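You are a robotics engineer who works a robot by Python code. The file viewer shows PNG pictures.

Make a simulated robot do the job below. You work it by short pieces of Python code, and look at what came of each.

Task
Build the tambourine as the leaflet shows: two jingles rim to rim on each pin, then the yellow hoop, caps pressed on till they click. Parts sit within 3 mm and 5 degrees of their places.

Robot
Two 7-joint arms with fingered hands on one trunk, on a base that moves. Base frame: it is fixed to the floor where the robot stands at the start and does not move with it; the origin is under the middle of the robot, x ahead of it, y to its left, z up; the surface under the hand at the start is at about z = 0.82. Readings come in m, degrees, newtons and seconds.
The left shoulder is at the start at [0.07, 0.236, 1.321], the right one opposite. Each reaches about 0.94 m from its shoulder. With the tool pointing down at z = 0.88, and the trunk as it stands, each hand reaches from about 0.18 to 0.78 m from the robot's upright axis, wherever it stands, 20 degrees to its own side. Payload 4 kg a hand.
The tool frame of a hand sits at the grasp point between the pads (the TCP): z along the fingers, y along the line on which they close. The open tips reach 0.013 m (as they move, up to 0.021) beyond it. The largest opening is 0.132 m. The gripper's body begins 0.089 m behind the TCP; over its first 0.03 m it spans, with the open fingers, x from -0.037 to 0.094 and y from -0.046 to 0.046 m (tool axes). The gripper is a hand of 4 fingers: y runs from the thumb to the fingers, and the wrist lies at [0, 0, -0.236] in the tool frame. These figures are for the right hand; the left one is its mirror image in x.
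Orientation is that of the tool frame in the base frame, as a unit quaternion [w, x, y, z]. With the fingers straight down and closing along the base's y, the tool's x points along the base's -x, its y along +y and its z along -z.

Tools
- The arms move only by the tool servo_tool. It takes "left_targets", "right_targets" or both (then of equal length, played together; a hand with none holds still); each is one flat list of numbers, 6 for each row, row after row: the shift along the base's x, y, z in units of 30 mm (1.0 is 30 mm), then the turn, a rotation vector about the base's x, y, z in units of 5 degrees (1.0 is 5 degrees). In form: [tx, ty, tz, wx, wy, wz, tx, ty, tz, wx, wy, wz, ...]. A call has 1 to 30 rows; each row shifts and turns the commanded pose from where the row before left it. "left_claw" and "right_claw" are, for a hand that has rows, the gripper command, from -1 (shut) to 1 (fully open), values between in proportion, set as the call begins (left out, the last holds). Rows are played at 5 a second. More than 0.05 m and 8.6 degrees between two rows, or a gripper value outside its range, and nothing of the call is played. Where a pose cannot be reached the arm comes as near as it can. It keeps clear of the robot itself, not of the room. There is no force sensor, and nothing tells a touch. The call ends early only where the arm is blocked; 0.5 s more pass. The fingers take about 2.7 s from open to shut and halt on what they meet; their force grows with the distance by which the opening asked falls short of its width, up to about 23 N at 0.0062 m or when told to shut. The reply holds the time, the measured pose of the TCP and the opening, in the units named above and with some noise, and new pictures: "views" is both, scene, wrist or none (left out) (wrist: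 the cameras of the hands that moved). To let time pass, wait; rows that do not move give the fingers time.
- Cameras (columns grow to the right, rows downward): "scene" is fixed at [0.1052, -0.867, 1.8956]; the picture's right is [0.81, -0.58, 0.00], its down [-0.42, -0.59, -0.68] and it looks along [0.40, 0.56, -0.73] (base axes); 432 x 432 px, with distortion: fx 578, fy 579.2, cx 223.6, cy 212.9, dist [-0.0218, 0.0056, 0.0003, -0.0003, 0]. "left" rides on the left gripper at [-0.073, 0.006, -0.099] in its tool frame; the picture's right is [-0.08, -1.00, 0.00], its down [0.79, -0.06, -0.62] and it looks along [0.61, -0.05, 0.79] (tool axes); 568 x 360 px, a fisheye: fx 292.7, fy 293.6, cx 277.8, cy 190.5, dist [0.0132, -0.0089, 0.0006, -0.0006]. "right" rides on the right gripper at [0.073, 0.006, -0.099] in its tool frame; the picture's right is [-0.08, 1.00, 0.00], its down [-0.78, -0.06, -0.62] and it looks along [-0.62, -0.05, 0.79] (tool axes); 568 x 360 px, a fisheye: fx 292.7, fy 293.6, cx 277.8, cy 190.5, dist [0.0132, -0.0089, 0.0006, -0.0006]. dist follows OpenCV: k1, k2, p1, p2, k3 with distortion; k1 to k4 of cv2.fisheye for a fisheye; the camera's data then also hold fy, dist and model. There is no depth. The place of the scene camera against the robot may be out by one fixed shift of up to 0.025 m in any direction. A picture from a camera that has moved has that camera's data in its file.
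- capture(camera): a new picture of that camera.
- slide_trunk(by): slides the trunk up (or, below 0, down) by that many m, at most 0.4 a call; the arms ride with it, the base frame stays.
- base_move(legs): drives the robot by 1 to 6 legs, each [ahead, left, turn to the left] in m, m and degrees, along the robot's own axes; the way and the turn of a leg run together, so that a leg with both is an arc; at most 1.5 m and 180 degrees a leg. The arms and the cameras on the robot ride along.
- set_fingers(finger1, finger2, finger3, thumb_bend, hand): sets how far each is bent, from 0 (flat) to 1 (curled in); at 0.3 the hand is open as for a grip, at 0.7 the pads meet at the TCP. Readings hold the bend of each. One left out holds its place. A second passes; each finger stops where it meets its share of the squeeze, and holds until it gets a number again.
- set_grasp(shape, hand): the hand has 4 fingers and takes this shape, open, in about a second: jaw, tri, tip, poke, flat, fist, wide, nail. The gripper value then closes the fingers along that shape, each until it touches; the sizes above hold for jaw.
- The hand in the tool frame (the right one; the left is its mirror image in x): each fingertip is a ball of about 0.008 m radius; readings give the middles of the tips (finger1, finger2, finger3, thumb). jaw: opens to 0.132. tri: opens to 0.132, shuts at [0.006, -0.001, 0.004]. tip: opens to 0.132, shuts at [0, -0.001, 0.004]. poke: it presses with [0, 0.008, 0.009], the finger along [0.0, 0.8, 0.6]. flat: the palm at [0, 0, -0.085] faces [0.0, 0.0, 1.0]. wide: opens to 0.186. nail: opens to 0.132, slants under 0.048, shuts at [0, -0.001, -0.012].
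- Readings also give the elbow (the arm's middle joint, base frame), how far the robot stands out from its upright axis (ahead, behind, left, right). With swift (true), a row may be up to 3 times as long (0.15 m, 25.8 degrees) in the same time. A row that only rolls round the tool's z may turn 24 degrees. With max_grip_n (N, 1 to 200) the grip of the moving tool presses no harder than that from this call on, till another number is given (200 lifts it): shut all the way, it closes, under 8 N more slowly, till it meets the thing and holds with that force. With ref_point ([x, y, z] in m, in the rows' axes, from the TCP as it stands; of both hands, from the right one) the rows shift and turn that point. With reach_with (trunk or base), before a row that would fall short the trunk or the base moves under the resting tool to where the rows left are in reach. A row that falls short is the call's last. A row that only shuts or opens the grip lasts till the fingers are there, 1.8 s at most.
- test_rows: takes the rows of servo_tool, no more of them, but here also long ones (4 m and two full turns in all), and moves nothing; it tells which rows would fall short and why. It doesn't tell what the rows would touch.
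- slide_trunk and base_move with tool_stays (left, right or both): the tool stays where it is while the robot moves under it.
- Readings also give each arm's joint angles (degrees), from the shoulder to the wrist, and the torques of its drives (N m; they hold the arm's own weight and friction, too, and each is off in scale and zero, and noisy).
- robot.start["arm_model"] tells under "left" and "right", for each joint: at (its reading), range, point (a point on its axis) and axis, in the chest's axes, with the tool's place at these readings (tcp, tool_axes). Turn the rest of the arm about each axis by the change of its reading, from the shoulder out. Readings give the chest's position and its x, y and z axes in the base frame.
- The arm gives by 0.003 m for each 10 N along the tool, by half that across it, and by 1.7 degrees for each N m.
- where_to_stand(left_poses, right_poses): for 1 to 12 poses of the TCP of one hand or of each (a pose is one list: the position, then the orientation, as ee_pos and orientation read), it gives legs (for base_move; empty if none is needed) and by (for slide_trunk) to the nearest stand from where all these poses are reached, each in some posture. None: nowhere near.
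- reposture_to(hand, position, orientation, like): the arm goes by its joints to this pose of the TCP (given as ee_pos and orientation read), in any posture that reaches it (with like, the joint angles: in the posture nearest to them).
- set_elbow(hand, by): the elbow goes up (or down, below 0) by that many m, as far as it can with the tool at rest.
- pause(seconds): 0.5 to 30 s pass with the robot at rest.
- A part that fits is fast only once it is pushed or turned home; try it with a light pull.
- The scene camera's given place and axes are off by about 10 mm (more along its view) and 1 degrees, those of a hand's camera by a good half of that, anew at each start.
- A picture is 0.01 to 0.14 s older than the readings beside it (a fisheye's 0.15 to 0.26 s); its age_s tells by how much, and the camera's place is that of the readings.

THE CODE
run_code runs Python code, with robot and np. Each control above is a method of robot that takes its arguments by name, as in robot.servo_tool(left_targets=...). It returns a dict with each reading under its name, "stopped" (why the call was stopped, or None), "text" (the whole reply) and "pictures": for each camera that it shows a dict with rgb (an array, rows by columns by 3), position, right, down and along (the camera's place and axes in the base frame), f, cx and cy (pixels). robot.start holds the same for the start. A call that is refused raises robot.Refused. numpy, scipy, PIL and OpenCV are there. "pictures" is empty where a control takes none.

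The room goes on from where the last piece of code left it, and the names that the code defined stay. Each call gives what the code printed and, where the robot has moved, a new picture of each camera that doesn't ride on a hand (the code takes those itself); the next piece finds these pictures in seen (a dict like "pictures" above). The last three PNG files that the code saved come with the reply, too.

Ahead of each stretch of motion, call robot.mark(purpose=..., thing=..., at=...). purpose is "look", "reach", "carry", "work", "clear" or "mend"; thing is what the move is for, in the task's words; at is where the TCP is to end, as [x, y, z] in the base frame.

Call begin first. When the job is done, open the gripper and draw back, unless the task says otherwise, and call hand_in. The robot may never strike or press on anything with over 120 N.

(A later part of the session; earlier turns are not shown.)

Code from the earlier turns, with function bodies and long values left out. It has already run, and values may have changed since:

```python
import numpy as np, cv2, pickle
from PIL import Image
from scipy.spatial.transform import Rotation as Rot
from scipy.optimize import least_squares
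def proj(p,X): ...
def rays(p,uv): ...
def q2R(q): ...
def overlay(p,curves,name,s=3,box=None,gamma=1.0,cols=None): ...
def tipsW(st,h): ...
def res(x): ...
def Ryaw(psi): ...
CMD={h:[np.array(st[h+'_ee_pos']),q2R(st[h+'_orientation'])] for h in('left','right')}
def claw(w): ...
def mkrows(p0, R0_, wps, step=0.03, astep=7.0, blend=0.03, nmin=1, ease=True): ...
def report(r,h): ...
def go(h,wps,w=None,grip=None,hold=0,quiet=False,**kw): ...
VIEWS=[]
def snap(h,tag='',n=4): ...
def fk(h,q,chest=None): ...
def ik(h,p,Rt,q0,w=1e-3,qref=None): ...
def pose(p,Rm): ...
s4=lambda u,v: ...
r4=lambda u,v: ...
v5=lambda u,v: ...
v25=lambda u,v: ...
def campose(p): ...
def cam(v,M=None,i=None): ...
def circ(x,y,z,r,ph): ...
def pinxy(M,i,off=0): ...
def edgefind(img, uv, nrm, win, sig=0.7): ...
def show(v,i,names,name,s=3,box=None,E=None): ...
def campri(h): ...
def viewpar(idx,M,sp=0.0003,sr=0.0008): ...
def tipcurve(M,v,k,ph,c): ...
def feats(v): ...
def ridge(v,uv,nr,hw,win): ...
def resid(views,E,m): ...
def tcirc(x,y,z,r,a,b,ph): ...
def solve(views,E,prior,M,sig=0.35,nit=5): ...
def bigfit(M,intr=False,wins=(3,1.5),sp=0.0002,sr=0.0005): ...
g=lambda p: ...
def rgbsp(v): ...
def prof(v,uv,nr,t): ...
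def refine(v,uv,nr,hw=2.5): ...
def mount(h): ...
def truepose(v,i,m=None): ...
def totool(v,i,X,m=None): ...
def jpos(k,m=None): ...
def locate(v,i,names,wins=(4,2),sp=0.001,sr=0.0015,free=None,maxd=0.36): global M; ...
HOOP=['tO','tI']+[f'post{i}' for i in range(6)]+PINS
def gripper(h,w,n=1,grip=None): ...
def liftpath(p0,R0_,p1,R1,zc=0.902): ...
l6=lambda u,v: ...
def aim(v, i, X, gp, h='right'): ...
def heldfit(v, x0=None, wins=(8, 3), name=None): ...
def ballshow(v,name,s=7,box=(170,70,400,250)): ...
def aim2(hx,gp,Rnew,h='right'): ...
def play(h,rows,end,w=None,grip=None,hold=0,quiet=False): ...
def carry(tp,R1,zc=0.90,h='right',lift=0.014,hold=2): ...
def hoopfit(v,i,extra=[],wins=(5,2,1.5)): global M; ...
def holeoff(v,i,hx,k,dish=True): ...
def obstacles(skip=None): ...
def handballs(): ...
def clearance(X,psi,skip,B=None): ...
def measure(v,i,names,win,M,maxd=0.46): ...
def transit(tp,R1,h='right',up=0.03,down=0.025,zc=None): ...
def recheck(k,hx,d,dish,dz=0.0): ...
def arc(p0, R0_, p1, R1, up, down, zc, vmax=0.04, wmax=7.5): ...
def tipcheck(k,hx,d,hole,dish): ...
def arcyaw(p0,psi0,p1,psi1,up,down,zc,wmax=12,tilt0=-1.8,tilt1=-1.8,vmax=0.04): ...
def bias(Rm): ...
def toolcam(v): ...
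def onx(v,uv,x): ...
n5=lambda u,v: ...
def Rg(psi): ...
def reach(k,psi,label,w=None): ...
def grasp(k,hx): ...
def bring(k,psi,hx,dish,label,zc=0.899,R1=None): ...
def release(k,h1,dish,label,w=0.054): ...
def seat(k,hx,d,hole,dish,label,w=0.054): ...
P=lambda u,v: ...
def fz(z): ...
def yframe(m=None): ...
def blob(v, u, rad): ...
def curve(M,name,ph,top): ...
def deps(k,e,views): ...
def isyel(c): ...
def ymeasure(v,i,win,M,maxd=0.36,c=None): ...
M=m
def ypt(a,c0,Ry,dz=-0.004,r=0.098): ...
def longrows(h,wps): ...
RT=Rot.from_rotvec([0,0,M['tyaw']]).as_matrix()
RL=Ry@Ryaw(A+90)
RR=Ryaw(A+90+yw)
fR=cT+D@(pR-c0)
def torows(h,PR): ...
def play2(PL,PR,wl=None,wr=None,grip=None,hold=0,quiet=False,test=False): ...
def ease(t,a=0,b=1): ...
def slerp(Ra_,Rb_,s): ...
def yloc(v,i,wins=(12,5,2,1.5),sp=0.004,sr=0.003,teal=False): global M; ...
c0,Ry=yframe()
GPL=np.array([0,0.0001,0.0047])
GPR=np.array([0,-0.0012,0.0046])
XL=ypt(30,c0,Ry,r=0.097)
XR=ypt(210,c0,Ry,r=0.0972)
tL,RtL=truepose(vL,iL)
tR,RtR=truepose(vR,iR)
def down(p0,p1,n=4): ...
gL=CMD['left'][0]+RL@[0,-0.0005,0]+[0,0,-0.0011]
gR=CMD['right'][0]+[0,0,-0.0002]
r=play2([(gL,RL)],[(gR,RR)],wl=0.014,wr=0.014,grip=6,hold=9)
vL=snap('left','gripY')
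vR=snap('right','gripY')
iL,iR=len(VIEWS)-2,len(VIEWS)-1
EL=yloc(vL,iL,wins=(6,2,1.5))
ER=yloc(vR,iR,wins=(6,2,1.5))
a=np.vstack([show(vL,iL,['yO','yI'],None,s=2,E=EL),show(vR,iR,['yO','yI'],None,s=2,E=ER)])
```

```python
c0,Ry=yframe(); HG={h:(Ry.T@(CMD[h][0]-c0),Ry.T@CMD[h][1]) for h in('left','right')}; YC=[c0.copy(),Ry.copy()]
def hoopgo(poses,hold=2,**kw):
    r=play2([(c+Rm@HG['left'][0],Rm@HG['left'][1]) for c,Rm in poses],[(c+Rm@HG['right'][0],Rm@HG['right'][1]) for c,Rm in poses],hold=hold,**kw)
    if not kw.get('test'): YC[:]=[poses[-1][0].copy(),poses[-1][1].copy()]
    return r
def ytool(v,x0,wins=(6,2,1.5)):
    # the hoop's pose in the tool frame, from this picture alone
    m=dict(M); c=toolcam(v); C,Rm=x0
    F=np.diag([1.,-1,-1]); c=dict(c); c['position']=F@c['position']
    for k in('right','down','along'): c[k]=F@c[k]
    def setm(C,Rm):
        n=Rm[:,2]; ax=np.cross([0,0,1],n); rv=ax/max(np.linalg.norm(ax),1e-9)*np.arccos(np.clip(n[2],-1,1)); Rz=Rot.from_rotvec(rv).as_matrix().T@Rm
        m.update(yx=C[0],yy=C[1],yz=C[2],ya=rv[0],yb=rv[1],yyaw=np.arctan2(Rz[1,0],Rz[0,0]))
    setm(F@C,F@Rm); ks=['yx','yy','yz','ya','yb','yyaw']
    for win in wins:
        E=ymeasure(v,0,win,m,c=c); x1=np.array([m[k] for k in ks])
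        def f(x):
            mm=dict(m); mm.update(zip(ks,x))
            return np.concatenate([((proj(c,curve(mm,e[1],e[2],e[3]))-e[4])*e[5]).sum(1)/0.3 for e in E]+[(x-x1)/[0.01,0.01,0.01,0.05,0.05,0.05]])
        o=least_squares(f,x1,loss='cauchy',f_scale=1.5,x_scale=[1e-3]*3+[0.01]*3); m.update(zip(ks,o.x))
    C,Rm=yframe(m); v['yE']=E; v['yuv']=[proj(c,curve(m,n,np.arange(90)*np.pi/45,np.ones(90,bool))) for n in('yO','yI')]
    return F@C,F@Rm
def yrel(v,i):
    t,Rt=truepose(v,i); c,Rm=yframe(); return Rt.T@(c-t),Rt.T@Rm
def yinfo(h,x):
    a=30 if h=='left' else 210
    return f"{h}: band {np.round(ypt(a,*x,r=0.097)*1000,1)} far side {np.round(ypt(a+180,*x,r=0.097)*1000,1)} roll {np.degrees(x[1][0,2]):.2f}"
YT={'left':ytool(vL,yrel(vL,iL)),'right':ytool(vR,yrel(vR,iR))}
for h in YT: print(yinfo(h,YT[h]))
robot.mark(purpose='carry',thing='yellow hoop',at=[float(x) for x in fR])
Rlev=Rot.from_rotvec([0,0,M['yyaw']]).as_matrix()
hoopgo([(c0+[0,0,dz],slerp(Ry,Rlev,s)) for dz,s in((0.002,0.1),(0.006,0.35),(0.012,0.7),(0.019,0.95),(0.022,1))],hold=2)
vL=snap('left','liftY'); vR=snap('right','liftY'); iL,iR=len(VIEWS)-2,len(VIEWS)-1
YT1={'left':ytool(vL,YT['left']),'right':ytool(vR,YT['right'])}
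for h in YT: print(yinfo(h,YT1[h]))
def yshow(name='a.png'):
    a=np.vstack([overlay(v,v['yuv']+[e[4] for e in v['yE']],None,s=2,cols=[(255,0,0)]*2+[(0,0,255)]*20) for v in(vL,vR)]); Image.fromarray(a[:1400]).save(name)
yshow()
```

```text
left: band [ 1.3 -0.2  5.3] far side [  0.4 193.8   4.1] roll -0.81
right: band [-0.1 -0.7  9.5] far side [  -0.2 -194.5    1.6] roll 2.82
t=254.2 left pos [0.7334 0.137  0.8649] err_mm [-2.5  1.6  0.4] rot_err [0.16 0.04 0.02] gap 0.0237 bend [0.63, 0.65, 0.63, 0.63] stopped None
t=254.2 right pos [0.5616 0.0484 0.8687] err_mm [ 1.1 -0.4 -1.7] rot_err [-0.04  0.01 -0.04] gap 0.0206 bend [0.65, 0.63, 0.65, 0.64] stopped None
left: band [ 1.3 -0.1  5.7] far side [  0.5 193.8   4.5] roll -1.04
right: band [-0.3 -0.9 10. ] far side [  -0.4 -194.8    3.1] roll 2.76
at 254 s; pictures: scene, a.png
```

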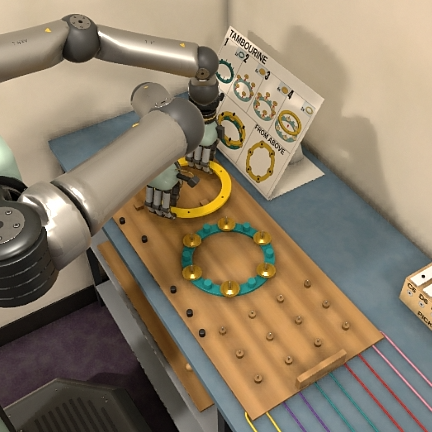

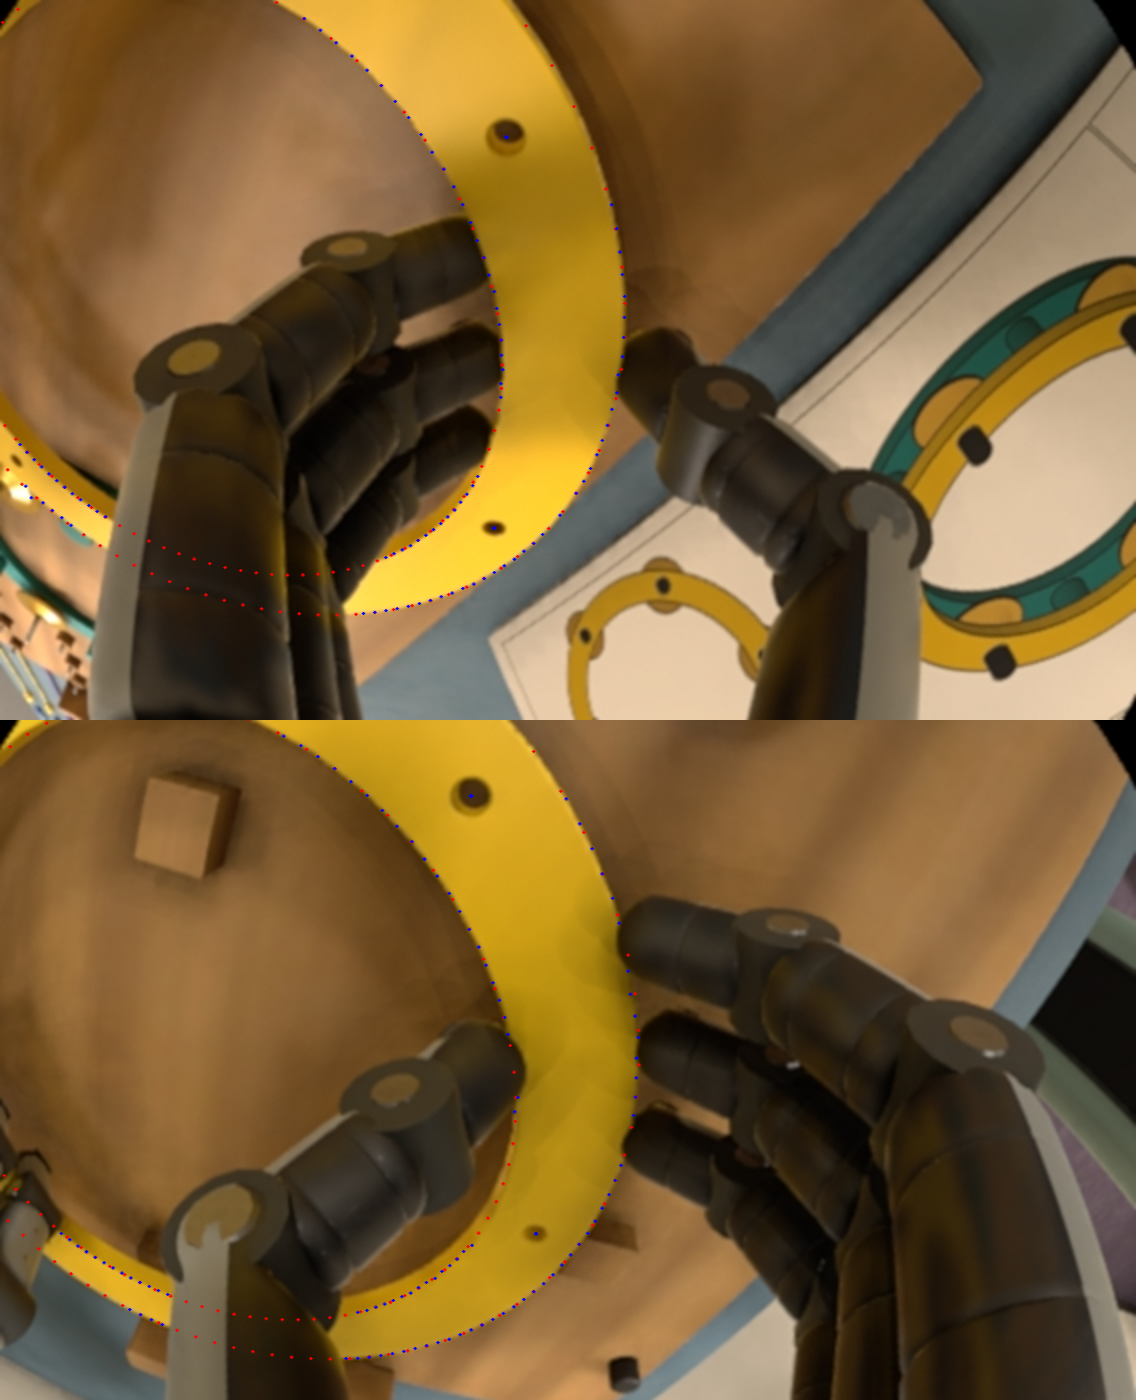

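```python
YT=YT1; p0=YC[0].copy(); R0_=YC[1].copy(); p1=np.array([M['tx'],M['ty']+0.0008,0.888]); N=19; P_=[]
for s in np.arange(1,N+1)/N:
    z=p0[2]+(0.901-p0[2])*ease(s,0,0.3)+(p1[2]-0.901)*ease(s,0.72,1)
    P_.append((np.r_[p0[:2]+(p1-p0)[:2]*ease(s,0.06,0.93),z],slerp(R0_,RT,ease(s))))
print(np.round([p for p,_ in P_],3))
hoopgo(P_,test=True)
hoopgo(P_,hold=2)
vL=snap('left','overY'); vR=snap('right','overY'); iL,iR=len(VIEWS)-2,len(VIEWS)-1
YT={'left':ytool(vL,YT['left']),'right':ytool(vR,YT['right'])}
for h in YT: print(yinfo(h,YT[h]))
for k in range(6): M[f'v{iL}_{k}']=M[f'v{iL-4}_{k}']
a=np.vstack([show(vL,iL,HOOP,None,s=2),show(vR,iR,HOOP,None,s=2)]); Image.fromarray(a[:1400]).save('a.png')
```

```text
[[ 0.649  0.095  0.868]
 [ 0.649  0.093  0.875]
 [ 0.648  0.087  0.884]
 [ 0.646  0.078  0.894]
 [ 0.643  0.064  0.9  ]
 [ 0.64   0.048  0.901]
 [ 0.637  0.029  0.901]
 [ 0.633  0.008  0.901]
 [ 0.628 -0.015  0.901]
 [ 0.624 -0.037  0.901]
 [ 0.62  -0.059  0.901]
 [ 0.616 -0.08   0.901]
 [ 0.613 -0.098  0.901]
 [ 0.61  -0.114  0.901]
 [ 0.607 -0.127  0.899]
 [ 0.606 -0.136  0.896]
 [ 0.605 -0.141  0.892]
 [ 0.604 -0.142  0.889]
 [ 0.604 -0.142  0.888]]
every row is in reach
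left fingertips at the last pose, as now bent (base frame): [[0.661, -0.089, 0.883], [0.674, -0.108, 0.885], [0.681, -0.13, 0.883], [0.709, -0.091, 0.885]]
right fingertips at the last pose, as now bent (base frame): [[0.513, -0.216, 0.889], [0.5, -0.197, 0.888], [0.492, -0.175, 0.887], [0.534, -0.179, 0.888]]
t=259.2 left pos [ 0.6887 -0.1004  0.8897] err_mm [-2.8  1.4  2.1] rot_err [ 0.26 -0.02  0.22] gap 0.0236 bend [0.63, 0.65, 0.63, 0.63] stopped None
t=259.2 right pos [ 0.5171 -0.1878  0.8914] err_mm [ 1.3  0.  -2.1] rot_err [-0.12  0.31 -0.36] gap 0.0203 bend [0.64, 0.62, 0.64, 0.64] stopped None
left: band [ 2.4 -0.5  6.2] far side [ -0.4 193.5   5.7] roll -0.39
right: band [-0.4 -0.6 10.9] far side [  -1.7 -194.3    0.7] roll 3.70
at 259 s; pictures: scene, a.png
```

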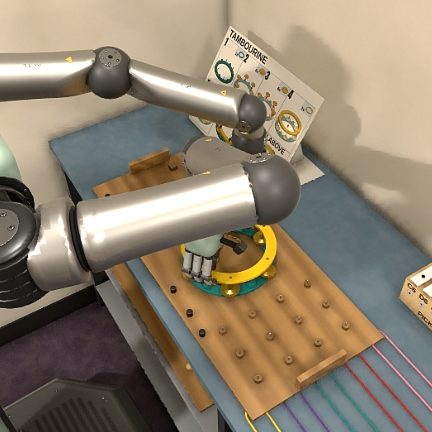

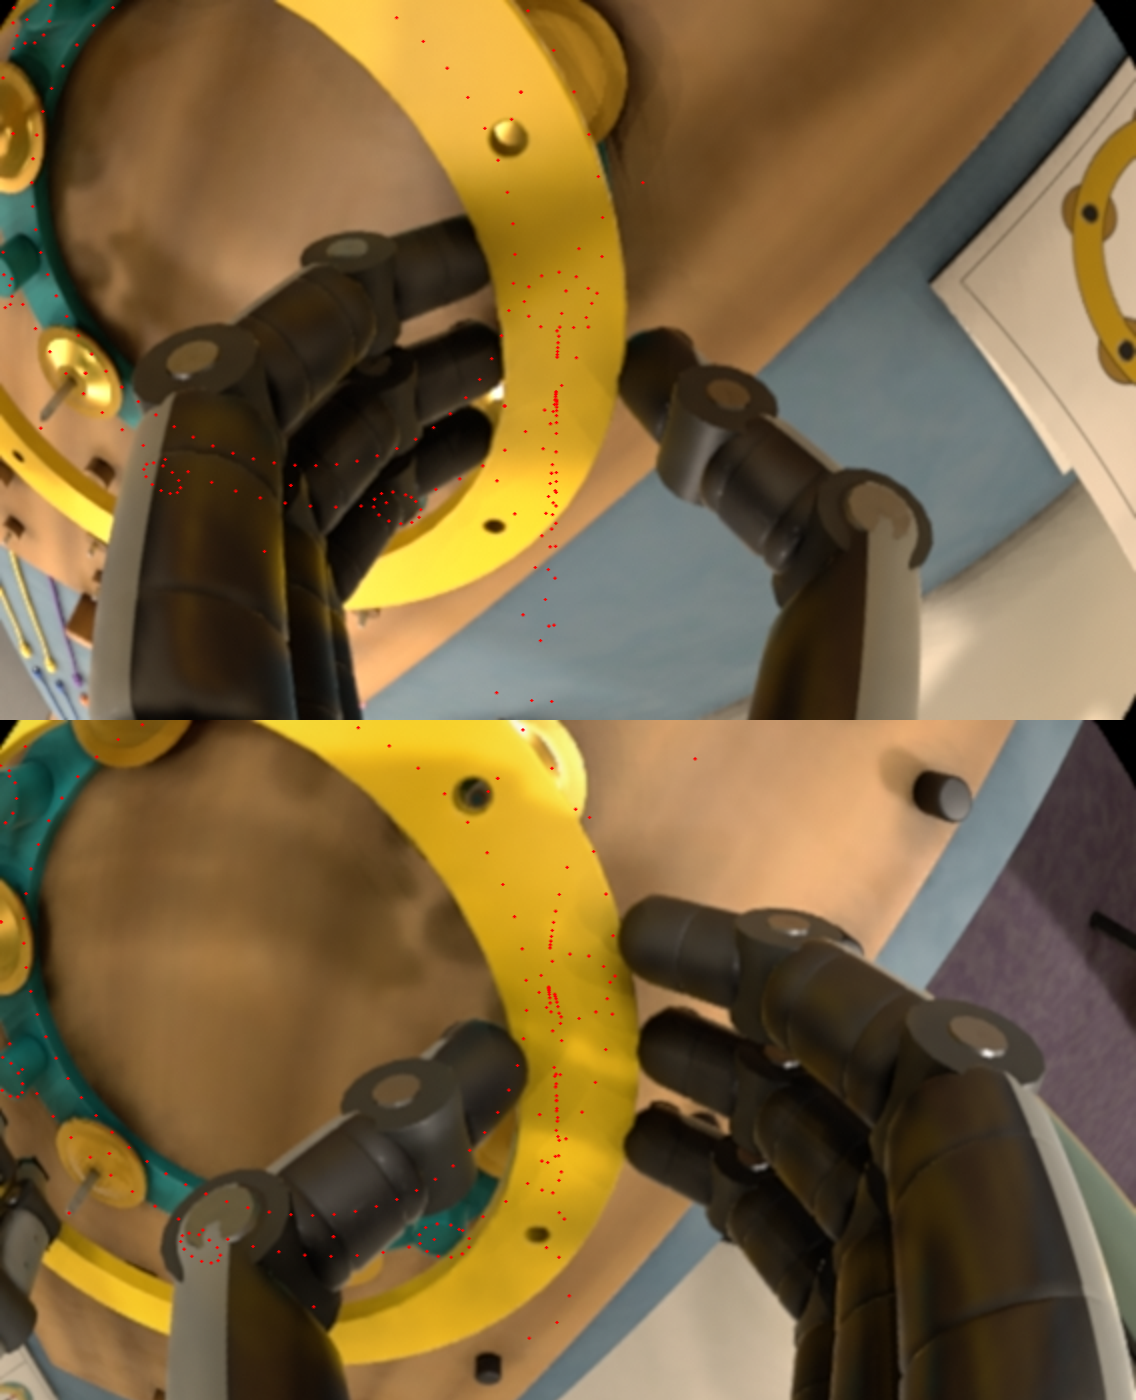

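```python
_curve5=curve
def curve(M,name,ph,top):
    if name[:2]=='JP':
        x,y=pinxy(M,int(name[2])); return circ(x,y,np.where(top,0.8457,0.8443),M['rj'],ph)
    return _curve5(M,name,ph,top)
def hidden(c,uv,m,mg=0.0015):
    c0,Ry=yframe(m); r=rays(c,uv); rr=[]
    for dz in(0,-0.008):
        t=((c0+Ry[:,2]*dz-c['position'])@Ry[:,2])/(r@Ry[:,2]); q=(c['position']+r*t[:,None]-c0)@Ry; rr.append(np.hypot(q[:,0],q[:,1]))
    lo,hi=np.minimum(*rr),np.maximum(*rr); return (hi>m['yRi']-mg)&(lo<m['yRo']+mg)
def tmeasure(v,i,win,m,names=None):
    c=cam(v,m,i); out=[]
    for e in measure(v,i,names or HOOP+[f'JP{k}' for k in range(6)],win,m,0.33):
        k=~hidden(c,e[4],m)
        if e[1][:3]=='pin': k|=(M['tz']+e[2]>m['yz']+0.002)
        if e[1][0]=='t':
            for j in range(6): k&=np.abs((e[2]-M['tyaw']-j*np.pi/3+np.pi)%(2*np.pi)-np.pi)>0.3
        if k.sum()>=3: out.append((e[0],e[1])+tuple(x[k] for x in e[2:]))
    return out
def setY(m,C,Rm):
    n=Rm[:,2]; ax=np.cross([0,0,1],n); rv=ax/max(np.linalg.norm(ax),1e-9)*np.arccos(np.clip(n[2],-1,1)); Rz=Rot.from_rotvec(rv).as_matrix().T@Rm
    m.update(yx=C[0],yy=C[1],yz=C[2],ya=rv[0],yb=rv[1],yyaw=np.arctan2(Rz[1,0],Rz[0,0]))
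def joint(iL,iR,wins=(7,3,2,1.5),name='a.png',tealfree=False):
    global M
    m=dict(M); t,Rt=truepose(VIEWS[iR],iR,m); C,Rm=YT['right']; setY(m,t+Rt@C,Rt@Rm)
    mu={iL:[1,0,0,8,4.6,1],iR:[1,0,0,0,0,0]}
    for n_,win in enumerate(wins):
        E=[]
        for i in(iL,iR):
            E+=[(i,)+e[1:] for e in VIEWS[i]['yE']]+tmeasure(VIEWS[i],i,win,m)
        pr={f'v{i}_{k}':(mu[i][k]/1000,0.002 if k<3 else 0.004 if i==iL else 0.002) for i in(iL,iR) for k in range(6)}
        for k in('yx','yy','yz'): pr[k]=(m[k],0.01)
        for k in('ya','yb','yyaw'): pr[k]=(m[k],0.05)
        m,sd,e=solve(VIEWS,E,pr,m,nit=6)
    M=m; c0,Ry=yframe()
    print('res',round(e,2),[(x[0]-iL,x[1],len(x[2])) for x in E if x[1][0]!='y'])
    for i in(iL,iR): print('dv',np.round(np.array([M[f'v{i}_{k}'] for k in range(6)])*1000,1))
    print('hoop-teal mm',np.round((c0-[M['tx'],M['ty'],0])*1000,2),'tilt',np.round(np.degrees([M['ya'],M['yb']]),2),'yaw diff',round(np.degrees(M['yyaw']-M['tyaw']),2),'sd',np.round([sd[k]*1000 for k in('yx','yy','yz','ya','yb','yyaw')],2))
    for k in range(6):
        X=ypt(60*k,c0,Ry,-0.008,M['yR']); print(k,'pin-hole',np.round((pinxy(M,k)-X[:2])*1000,1),'underside z',round(X[2],4))
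    ims=[]
    for i in(iL,iR):
        v=VIEWS[i]; c=cam(v,M,i); cs=[proj(c,[[*pinxy(M,k),z] for z in(0.866,0.868,0.870)]) for k in range(6)]
        ims.append(overlay(v,cs+[x[4] for x in E if x[0]==i],None,s=2,cols=[(255,0,0)]*6+[(0,0,255)]*60))
    Image.fromarray(np.vstack(ims)[:1400]).save(name)
    ims=[]
    for i,k in((iL,1),(iR,4)):
        v=VIEWS[i]; c=cam(v,M,i); ph=np.arange(16)*np.pi/8; X=ypt(60*k,c0,Ry,0,M['yR']); u=proj(c,X)[0].round()
        ims.append(overlay(v,[proj(c,[[*pinxy(M,k),z] for z in(0.866,0.868,0.870)]),proj(c,circ(*X,0.003,ph)),proj(c,circ(*ypt(60*k,c0,Ry,-0.008,M['yR']),0.003,ph))],None,s=14,box=(u[0]-20,u[1]-20,u[0]+20,u[1]+20),cols=[(255,0,0),(0,0,255),(0,255,0)]))
    Image.fromarray(np.hstack(ims)).save('b.png')
    return E
for i in(iL,iR):
    for k in range(6): M[f'v{i}_{k}']=([1,0,0,8,4.6,1] if i==iL else [1,0,0,0,0,0])[k]/1000
E=joint(iL,iR)
```

```text
res 0.21 [(0, 'pin4', 6), (0, 'JP1', 6), (0, 'JP3', 6), (0, 'JP4', 31), (0, 'tI', 8), (1, 'pin1', 9), (1, 'JP0', 9), (1, 'JP1', 27), (1, 'JP2', 5), (1, 'JP5', 8), (1, 'tI', 18)]
dv [-1.6  2.4  0.6  2.8  7.7 -3.6]
dv [ 2.3  0.9 -3.2  4.2  1.3  0.4]
hoop-teal mm [  0.03  -2.65 888.96] tilt [ 0.49 -0.07] yaw diff 0.01 sd [0.11 0.11 0.08 0.97 1.42 0.95]
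0 pin-hole [-0.   2.6] underside z 0.881
1 pin-hole [-0.   2.6] underside z 0.8817
2 pin-hole [-0.   2.6] underside z 0.8817
3 pin-hole [-0.1  2.6] underside z 0.8809
4 pin-hole [-0.1  2.6] underside z 0.8802
5 pin-hole [-0.   2.5] underside z 0.8803
at 259 s; pictures: a.png, b.png
```

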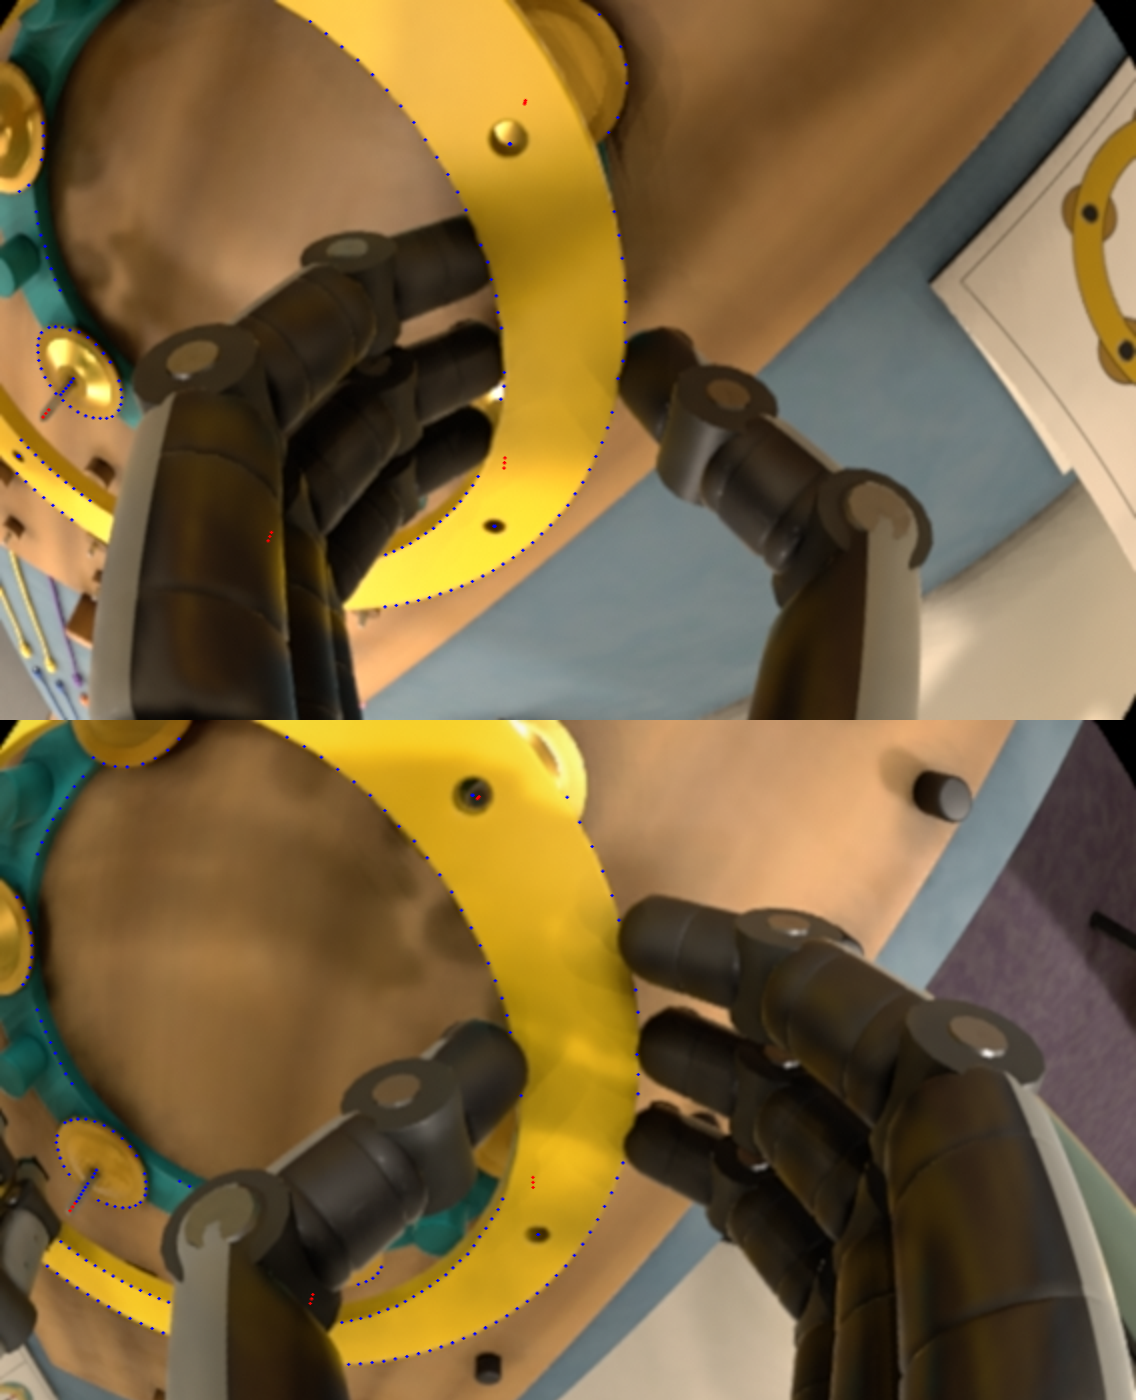

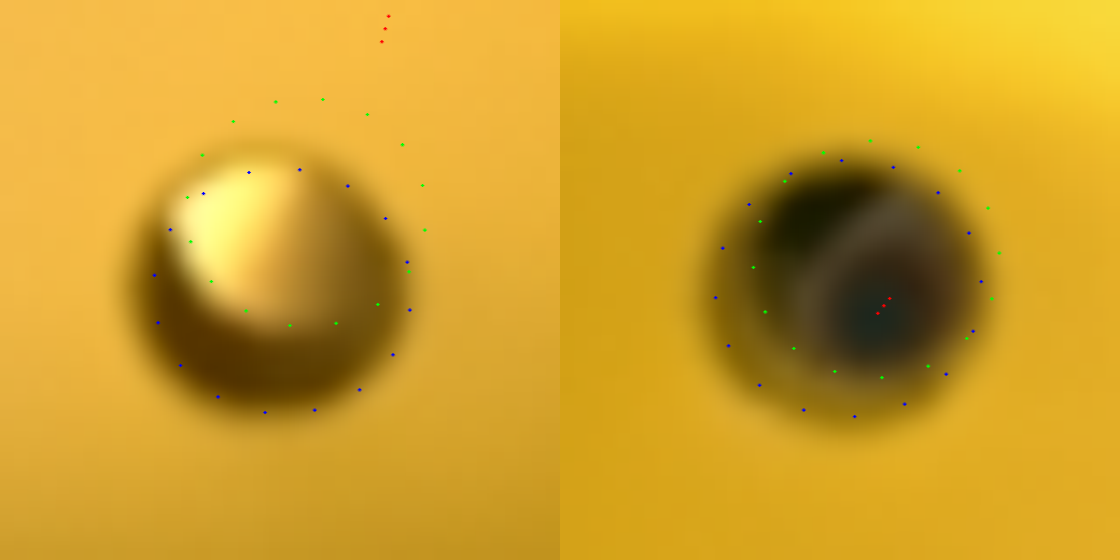

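```python
def ystep(d,rv=(0,0,0),n=2,hold=2,tag='',fit=True):
    global vL,vR,iL,iR,YT,E
    p0,R0_=YC; R1=Rot.from_rotvec(np.radians(rv)).as_matrix()@R0_; d=np.array(d,float)
    if n: hoopgo([(p0+np.r_[d[:2]*min(1,s*1.6),d[2]*s],slerp(R0_,R1,min(1,s*1.6))) for s in np.arange(1,n+1)/n],hold=hold)
    a,b=iL,iR
    vL=snap('left',tag); vR=snap('right',tag); iL,iR=len(VIEWS)-2,len(VIEWS)-1
    YT={'left':ytool(vL,YT['left']),'right':ytool(vR,YT['right'])}
    for h in YT: print(yinfo(h,YT[h]))
    for k in range(6): M[f'v{iL}_{k}']=M[f'v{a}_{k}']; M[f'v{iR}_{k}']=M[f'v{b}_{k}']*(k>2)
    if fit: E=joint(iL,iR)
ystep([0,0.0011,-0.0082],rv=(-0.45,0.05,0),tag='tipY')
```

```text
t=260.0 left pos [ 0.6895 -0.0992  0.8807] err_mm [-2.   1.5  1.7] rot_err [ 0.13 -0.13 -0.04] gap 0.0237 bend [0.63, 0.65, 0.63, 0.62] stopped None
t=260.0 right pos [ 0.5171 -0.186   0.8835] err_mm [ 1.3  0.7 -2.3] rot_err [-0.01 -0.07 -0.25] gap 0.0203 bend [0.64, 0.62, 0.64, 0.64] stopped None
left: band [ 1.8 -0.6  5.8] far side [  1.1 193.4   5.4] roll -0.22
right: band [-0.4 -0.5 10.8] far side [  -1.6 -194.3    2.1] roll 3.57
res 0.2 [(0, 'pin4', 6), (0, 'JP1', 6), (0, 'JP4', 31), (0, 'tI', 8), (1, 'pin1', 8), (1, 'JP1', 24), (1, 'JP2', 3), (1, 'JP5', 5), (1, 'tI', 10)]
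dv [ 0.2  2.6 -0.6  6.2  5.8 -2. ]
dv [ 1.   0.9 -2.2  3.8  0.2  1.5]
hoop-teal mm [  0.12  -0.79 880.7 ] tilt [ 0.14 -0.09] yaw diff 0.05 sd [0.1  0.11 0.08 1.08 1.51 0.96]
0 pin-hole [-0.1  0.7] underside z 0.8728
1 pin-hole [-0.   0.8] underside z 0.873
2 pin-hole [-0.1  0.8] underside z 0.8728
3 pin-hole [-0.2  0.8] underside z 0.8726
4 pin-hole [-0.2  0.8] underside z 0.8724
5 pin-hole [-0.2  0.7] underside z 0.8726
at 260 s; pictures: scene, a.png, b.png
```

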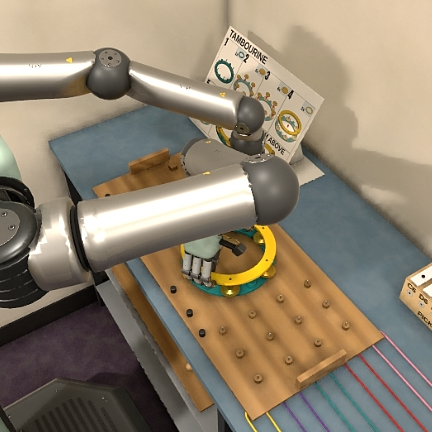

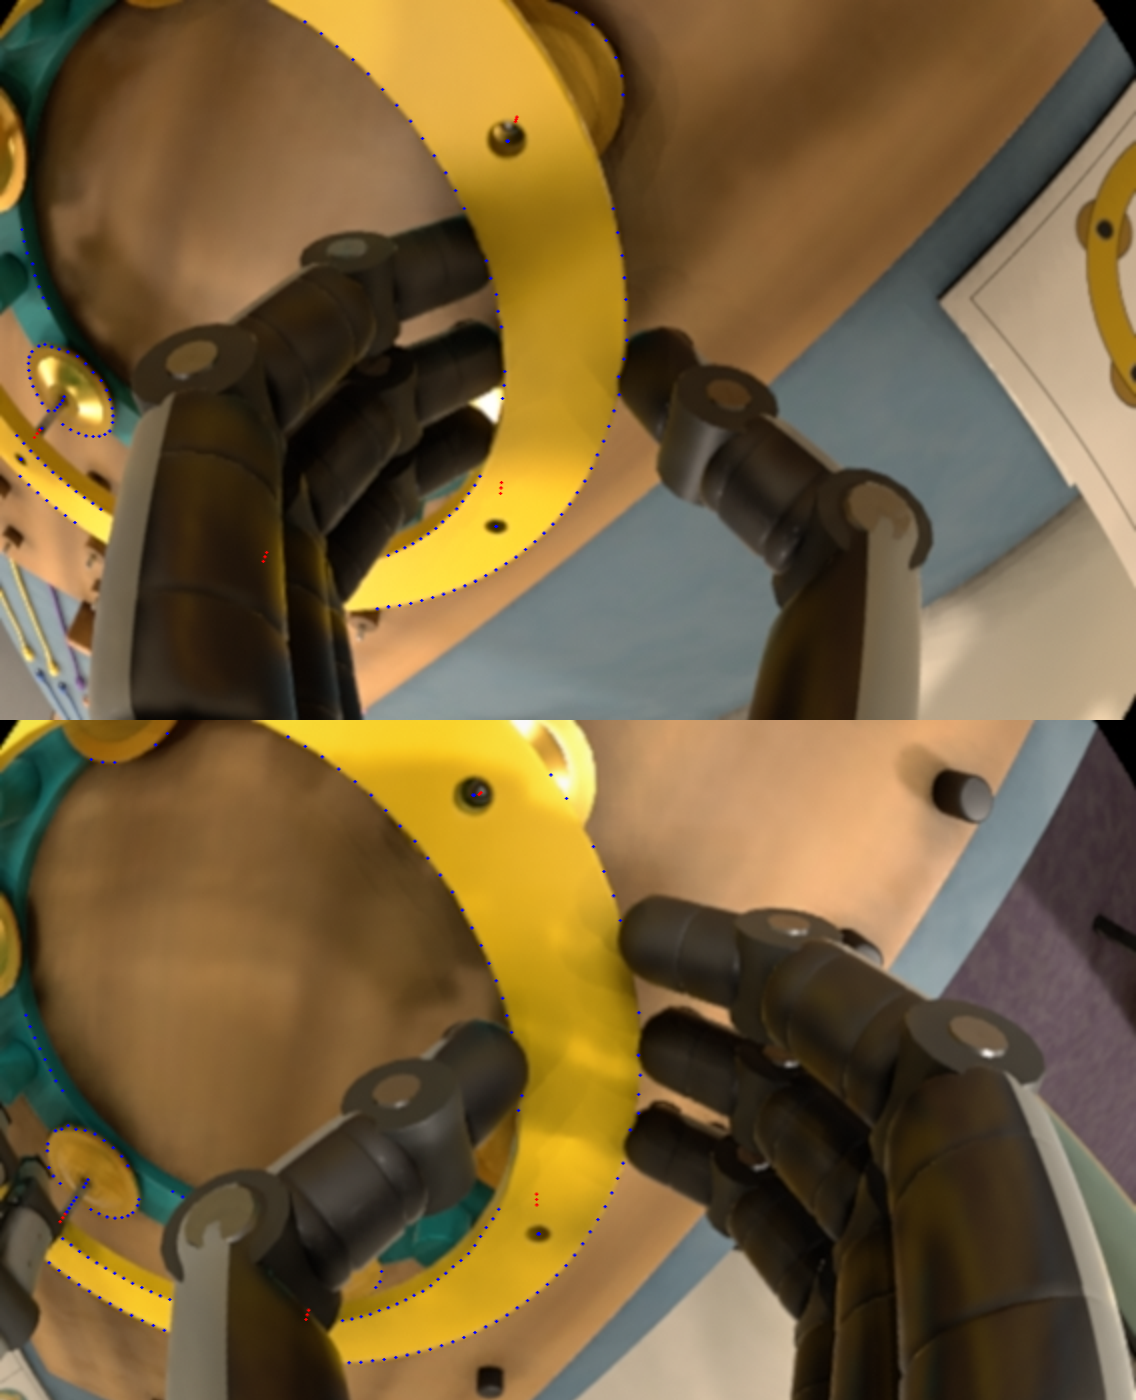

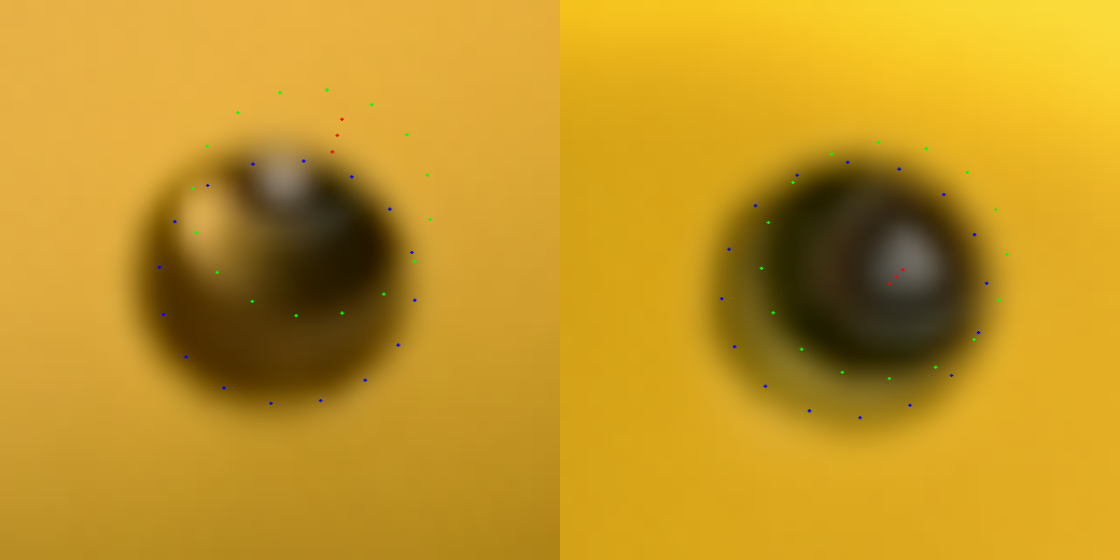

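```python
p0,R0_=YC; d=np.array([-0.0002,0.0004,0])
hoopgo([(p0+d+[0,0,-z],R0_) for z in(0.001,0.003,0.0055,0.009,0.013,0.0165,0.0186)],hold=2)
ystep([0,0,0],n=0,tag='seatY')
```

```text
t=261.9 left pos [ 0.6888 -0.0989  0.8606] err_mm [-2.5  1.4  0.2] rot_err [ 0.13 -0.13 -0.04] gap 0.0237 bend [0.63, 0.65, 0.63, 0.62] stopped None
t=261.9 right pos [ 0.5177 -0.1865  0.8656] err_mm [ 2.1 -0.2 -1.6] rot_err [-0.01 -0.07 -0.25] gap 0.0194 bend [0.64, 0.62, 0.64, 0.64] stopped None
left: band [ 1.7 -0.7  6. ] far side [  1.9 193.3   5.2] roll -0.22
right: band [-0.4 -0.5 10.6] far side [  -2.1 -194.3    2.3] roll 3.46
res 0.15 [(0, 'JP1', 6), (0, 'JP4', 13), (1, 'JP1', 6), (1, 'JP5', 3), (1, 'tI', 5)]
dv [-1.5  3.3 -1.3 10.2  5.9 -2.3]
dv [ 1.8  0.8 -1.8  1.3  2.2  2. ]
hoop-teal mm [ -0.33  -0.78 862.02] tilt [0.15 0.17] yaw diff 0.2 sd [0.12 0.12 0.11 1.39 1.72 1.29]
0 pin-hole [0.4 0.4] underside z 0.8537
1 pin-hole [0.7 0.6] underside z 0.8541
2 pin-hole [0.6 0.9] underside z 0.8544
3 pin-hole [0.3 1.1] underside z 0.8543
4 pin-hole [0.1 0.9] underside z 0.854
5 pin-hole [0.1 0.6] underside z 0.8536
at 262 s; pictures: scene, a.png, b.png
```

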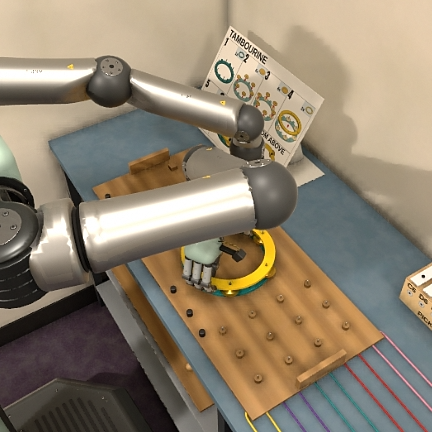

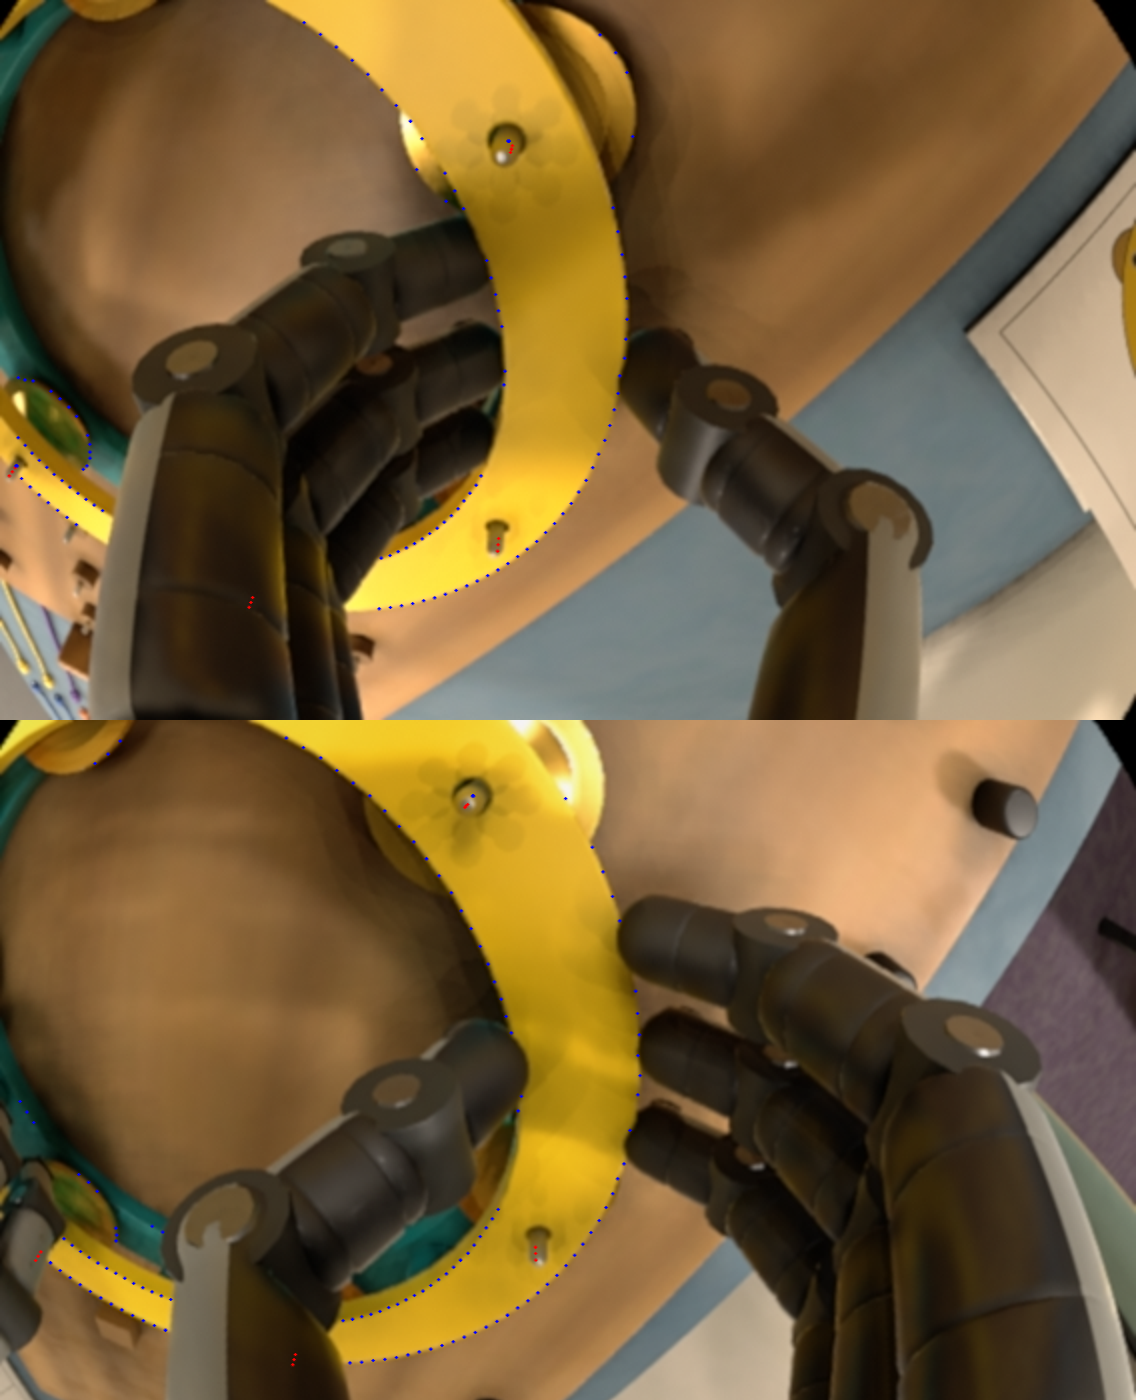

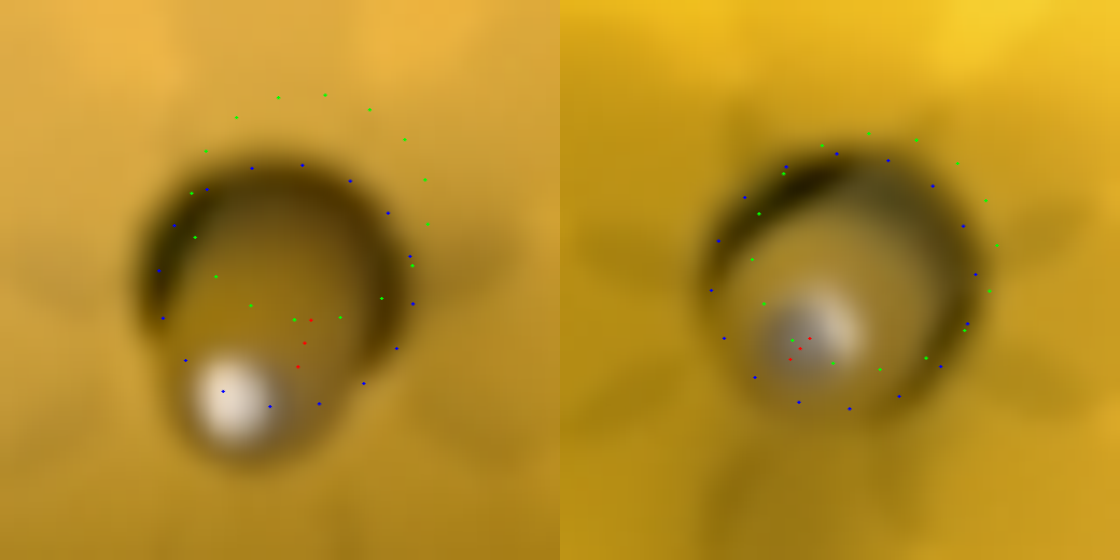

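```python
robot.mark(purpose='clear',thing='yellow hoop',at=[float(CMD['right'][0][0]),float(CMD['right'][0][1]),0.91])
play2([tuple(CMD['left'])],[tuple(CMD['right'])],wl=0.046,wr=0.046)
ystep([0,0,0],n=0,tag='relY')
(p0,R0_),(q0,Q0)=CMD['left'],CMD['right']
wL=np.array([M['c2x']+0.01,M['c2y']+0.01,0.945]); N=20; PL=[];PR=[]
for s in np.arange(1,N+1)/N:
    PL.append((np.r_[p0[:2]+(wL-p0)[:2]*ease(s,0.14,1),p0[2]+(wL-p0)[2]*ease(s,0,0.36)],slerp(R0_,Ryaw(130),ease(s,0.14,1))))
    PR.append((q0+[0,0,(0.912-q0[2])*ease(s,0,0.3)],slerp(Q0,Ryaw(117),ease(s,0.15,0.4))))
play2(PL,PR,test=True)
```

```text
t=263.5 left pos [ 0.6883 -0.0994  0.8608] err_mm [-3.   0.9  0.4] rot_err [ 0.1   0.03 -0.2 ] gap 0.0454 bend [0.56, 0.56, 0.56, 0.56] stopped None
t=263.5 right pos [ 0.5171 -0.1863  0.8647] err_mm [ 1.5 -0.  -2.5] rot_err [ 0.09 -0.13 -0.25] gap 0.045 bend [0.56, 0.56, 0.56, 0.56] stopped None
left: band [ 1.5 -1.3  5.7] far side [  1.6 192.7   5.5] roll -0.19
right: band [ 0.4 -0.4  9.7] far side [  -1.2 -194.2    1.7] roll 3.39
res 0.13 [(0, 'JP0', 4), (0, 'JP1', 4), (0, 'JP4', 8), (1, 'JP1', 9), (1, 'JP3', 5), (1, 'JP5', 3)]
dv [-1.5  5.2 -1.2 13.7  7.1 -1. ]
dv [ 2.4  1.2 -2.1  1.  -0.3  0. ]
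hoop-teal mm [ -0.7   -0.7  862.72] tilt [0.36 0.08] yaw diff 0.15 sd [0.11 0.11 0.12 1.41 1.66 1.34]
0 pin-hole [0.7 0.4] underside z 0.8546
1 pin-hole [0.9 0.5] underside z 0.8552
2 pin-hole [0.9 0.8] underside z 0.8553
3 pin-hole [0.7 0.9] underside z 0.8549
4 pin-hole [0.5 0.8] underside z 0.8543
5 pin-hole [0.5 0.5] underside z 0.8541
every row is in reach
left fingertips at the last pose, as now bent (base frame): [[0.425, 0.117, 0.941], [0.44, 0.1, 0.941], [0.455, 0.082, 0.941], [0.489, 0.141, 0.942]]
right fingertips at the last pose, as now bent (base frame): [[0.5, -0.22, 0.905], [0.49, -0.2, 0.904], [0.48, -0.179, 0.904], [0.546, -0.171, 0.908]]
at 264 s; pictures: scene, a.png, b.png
```

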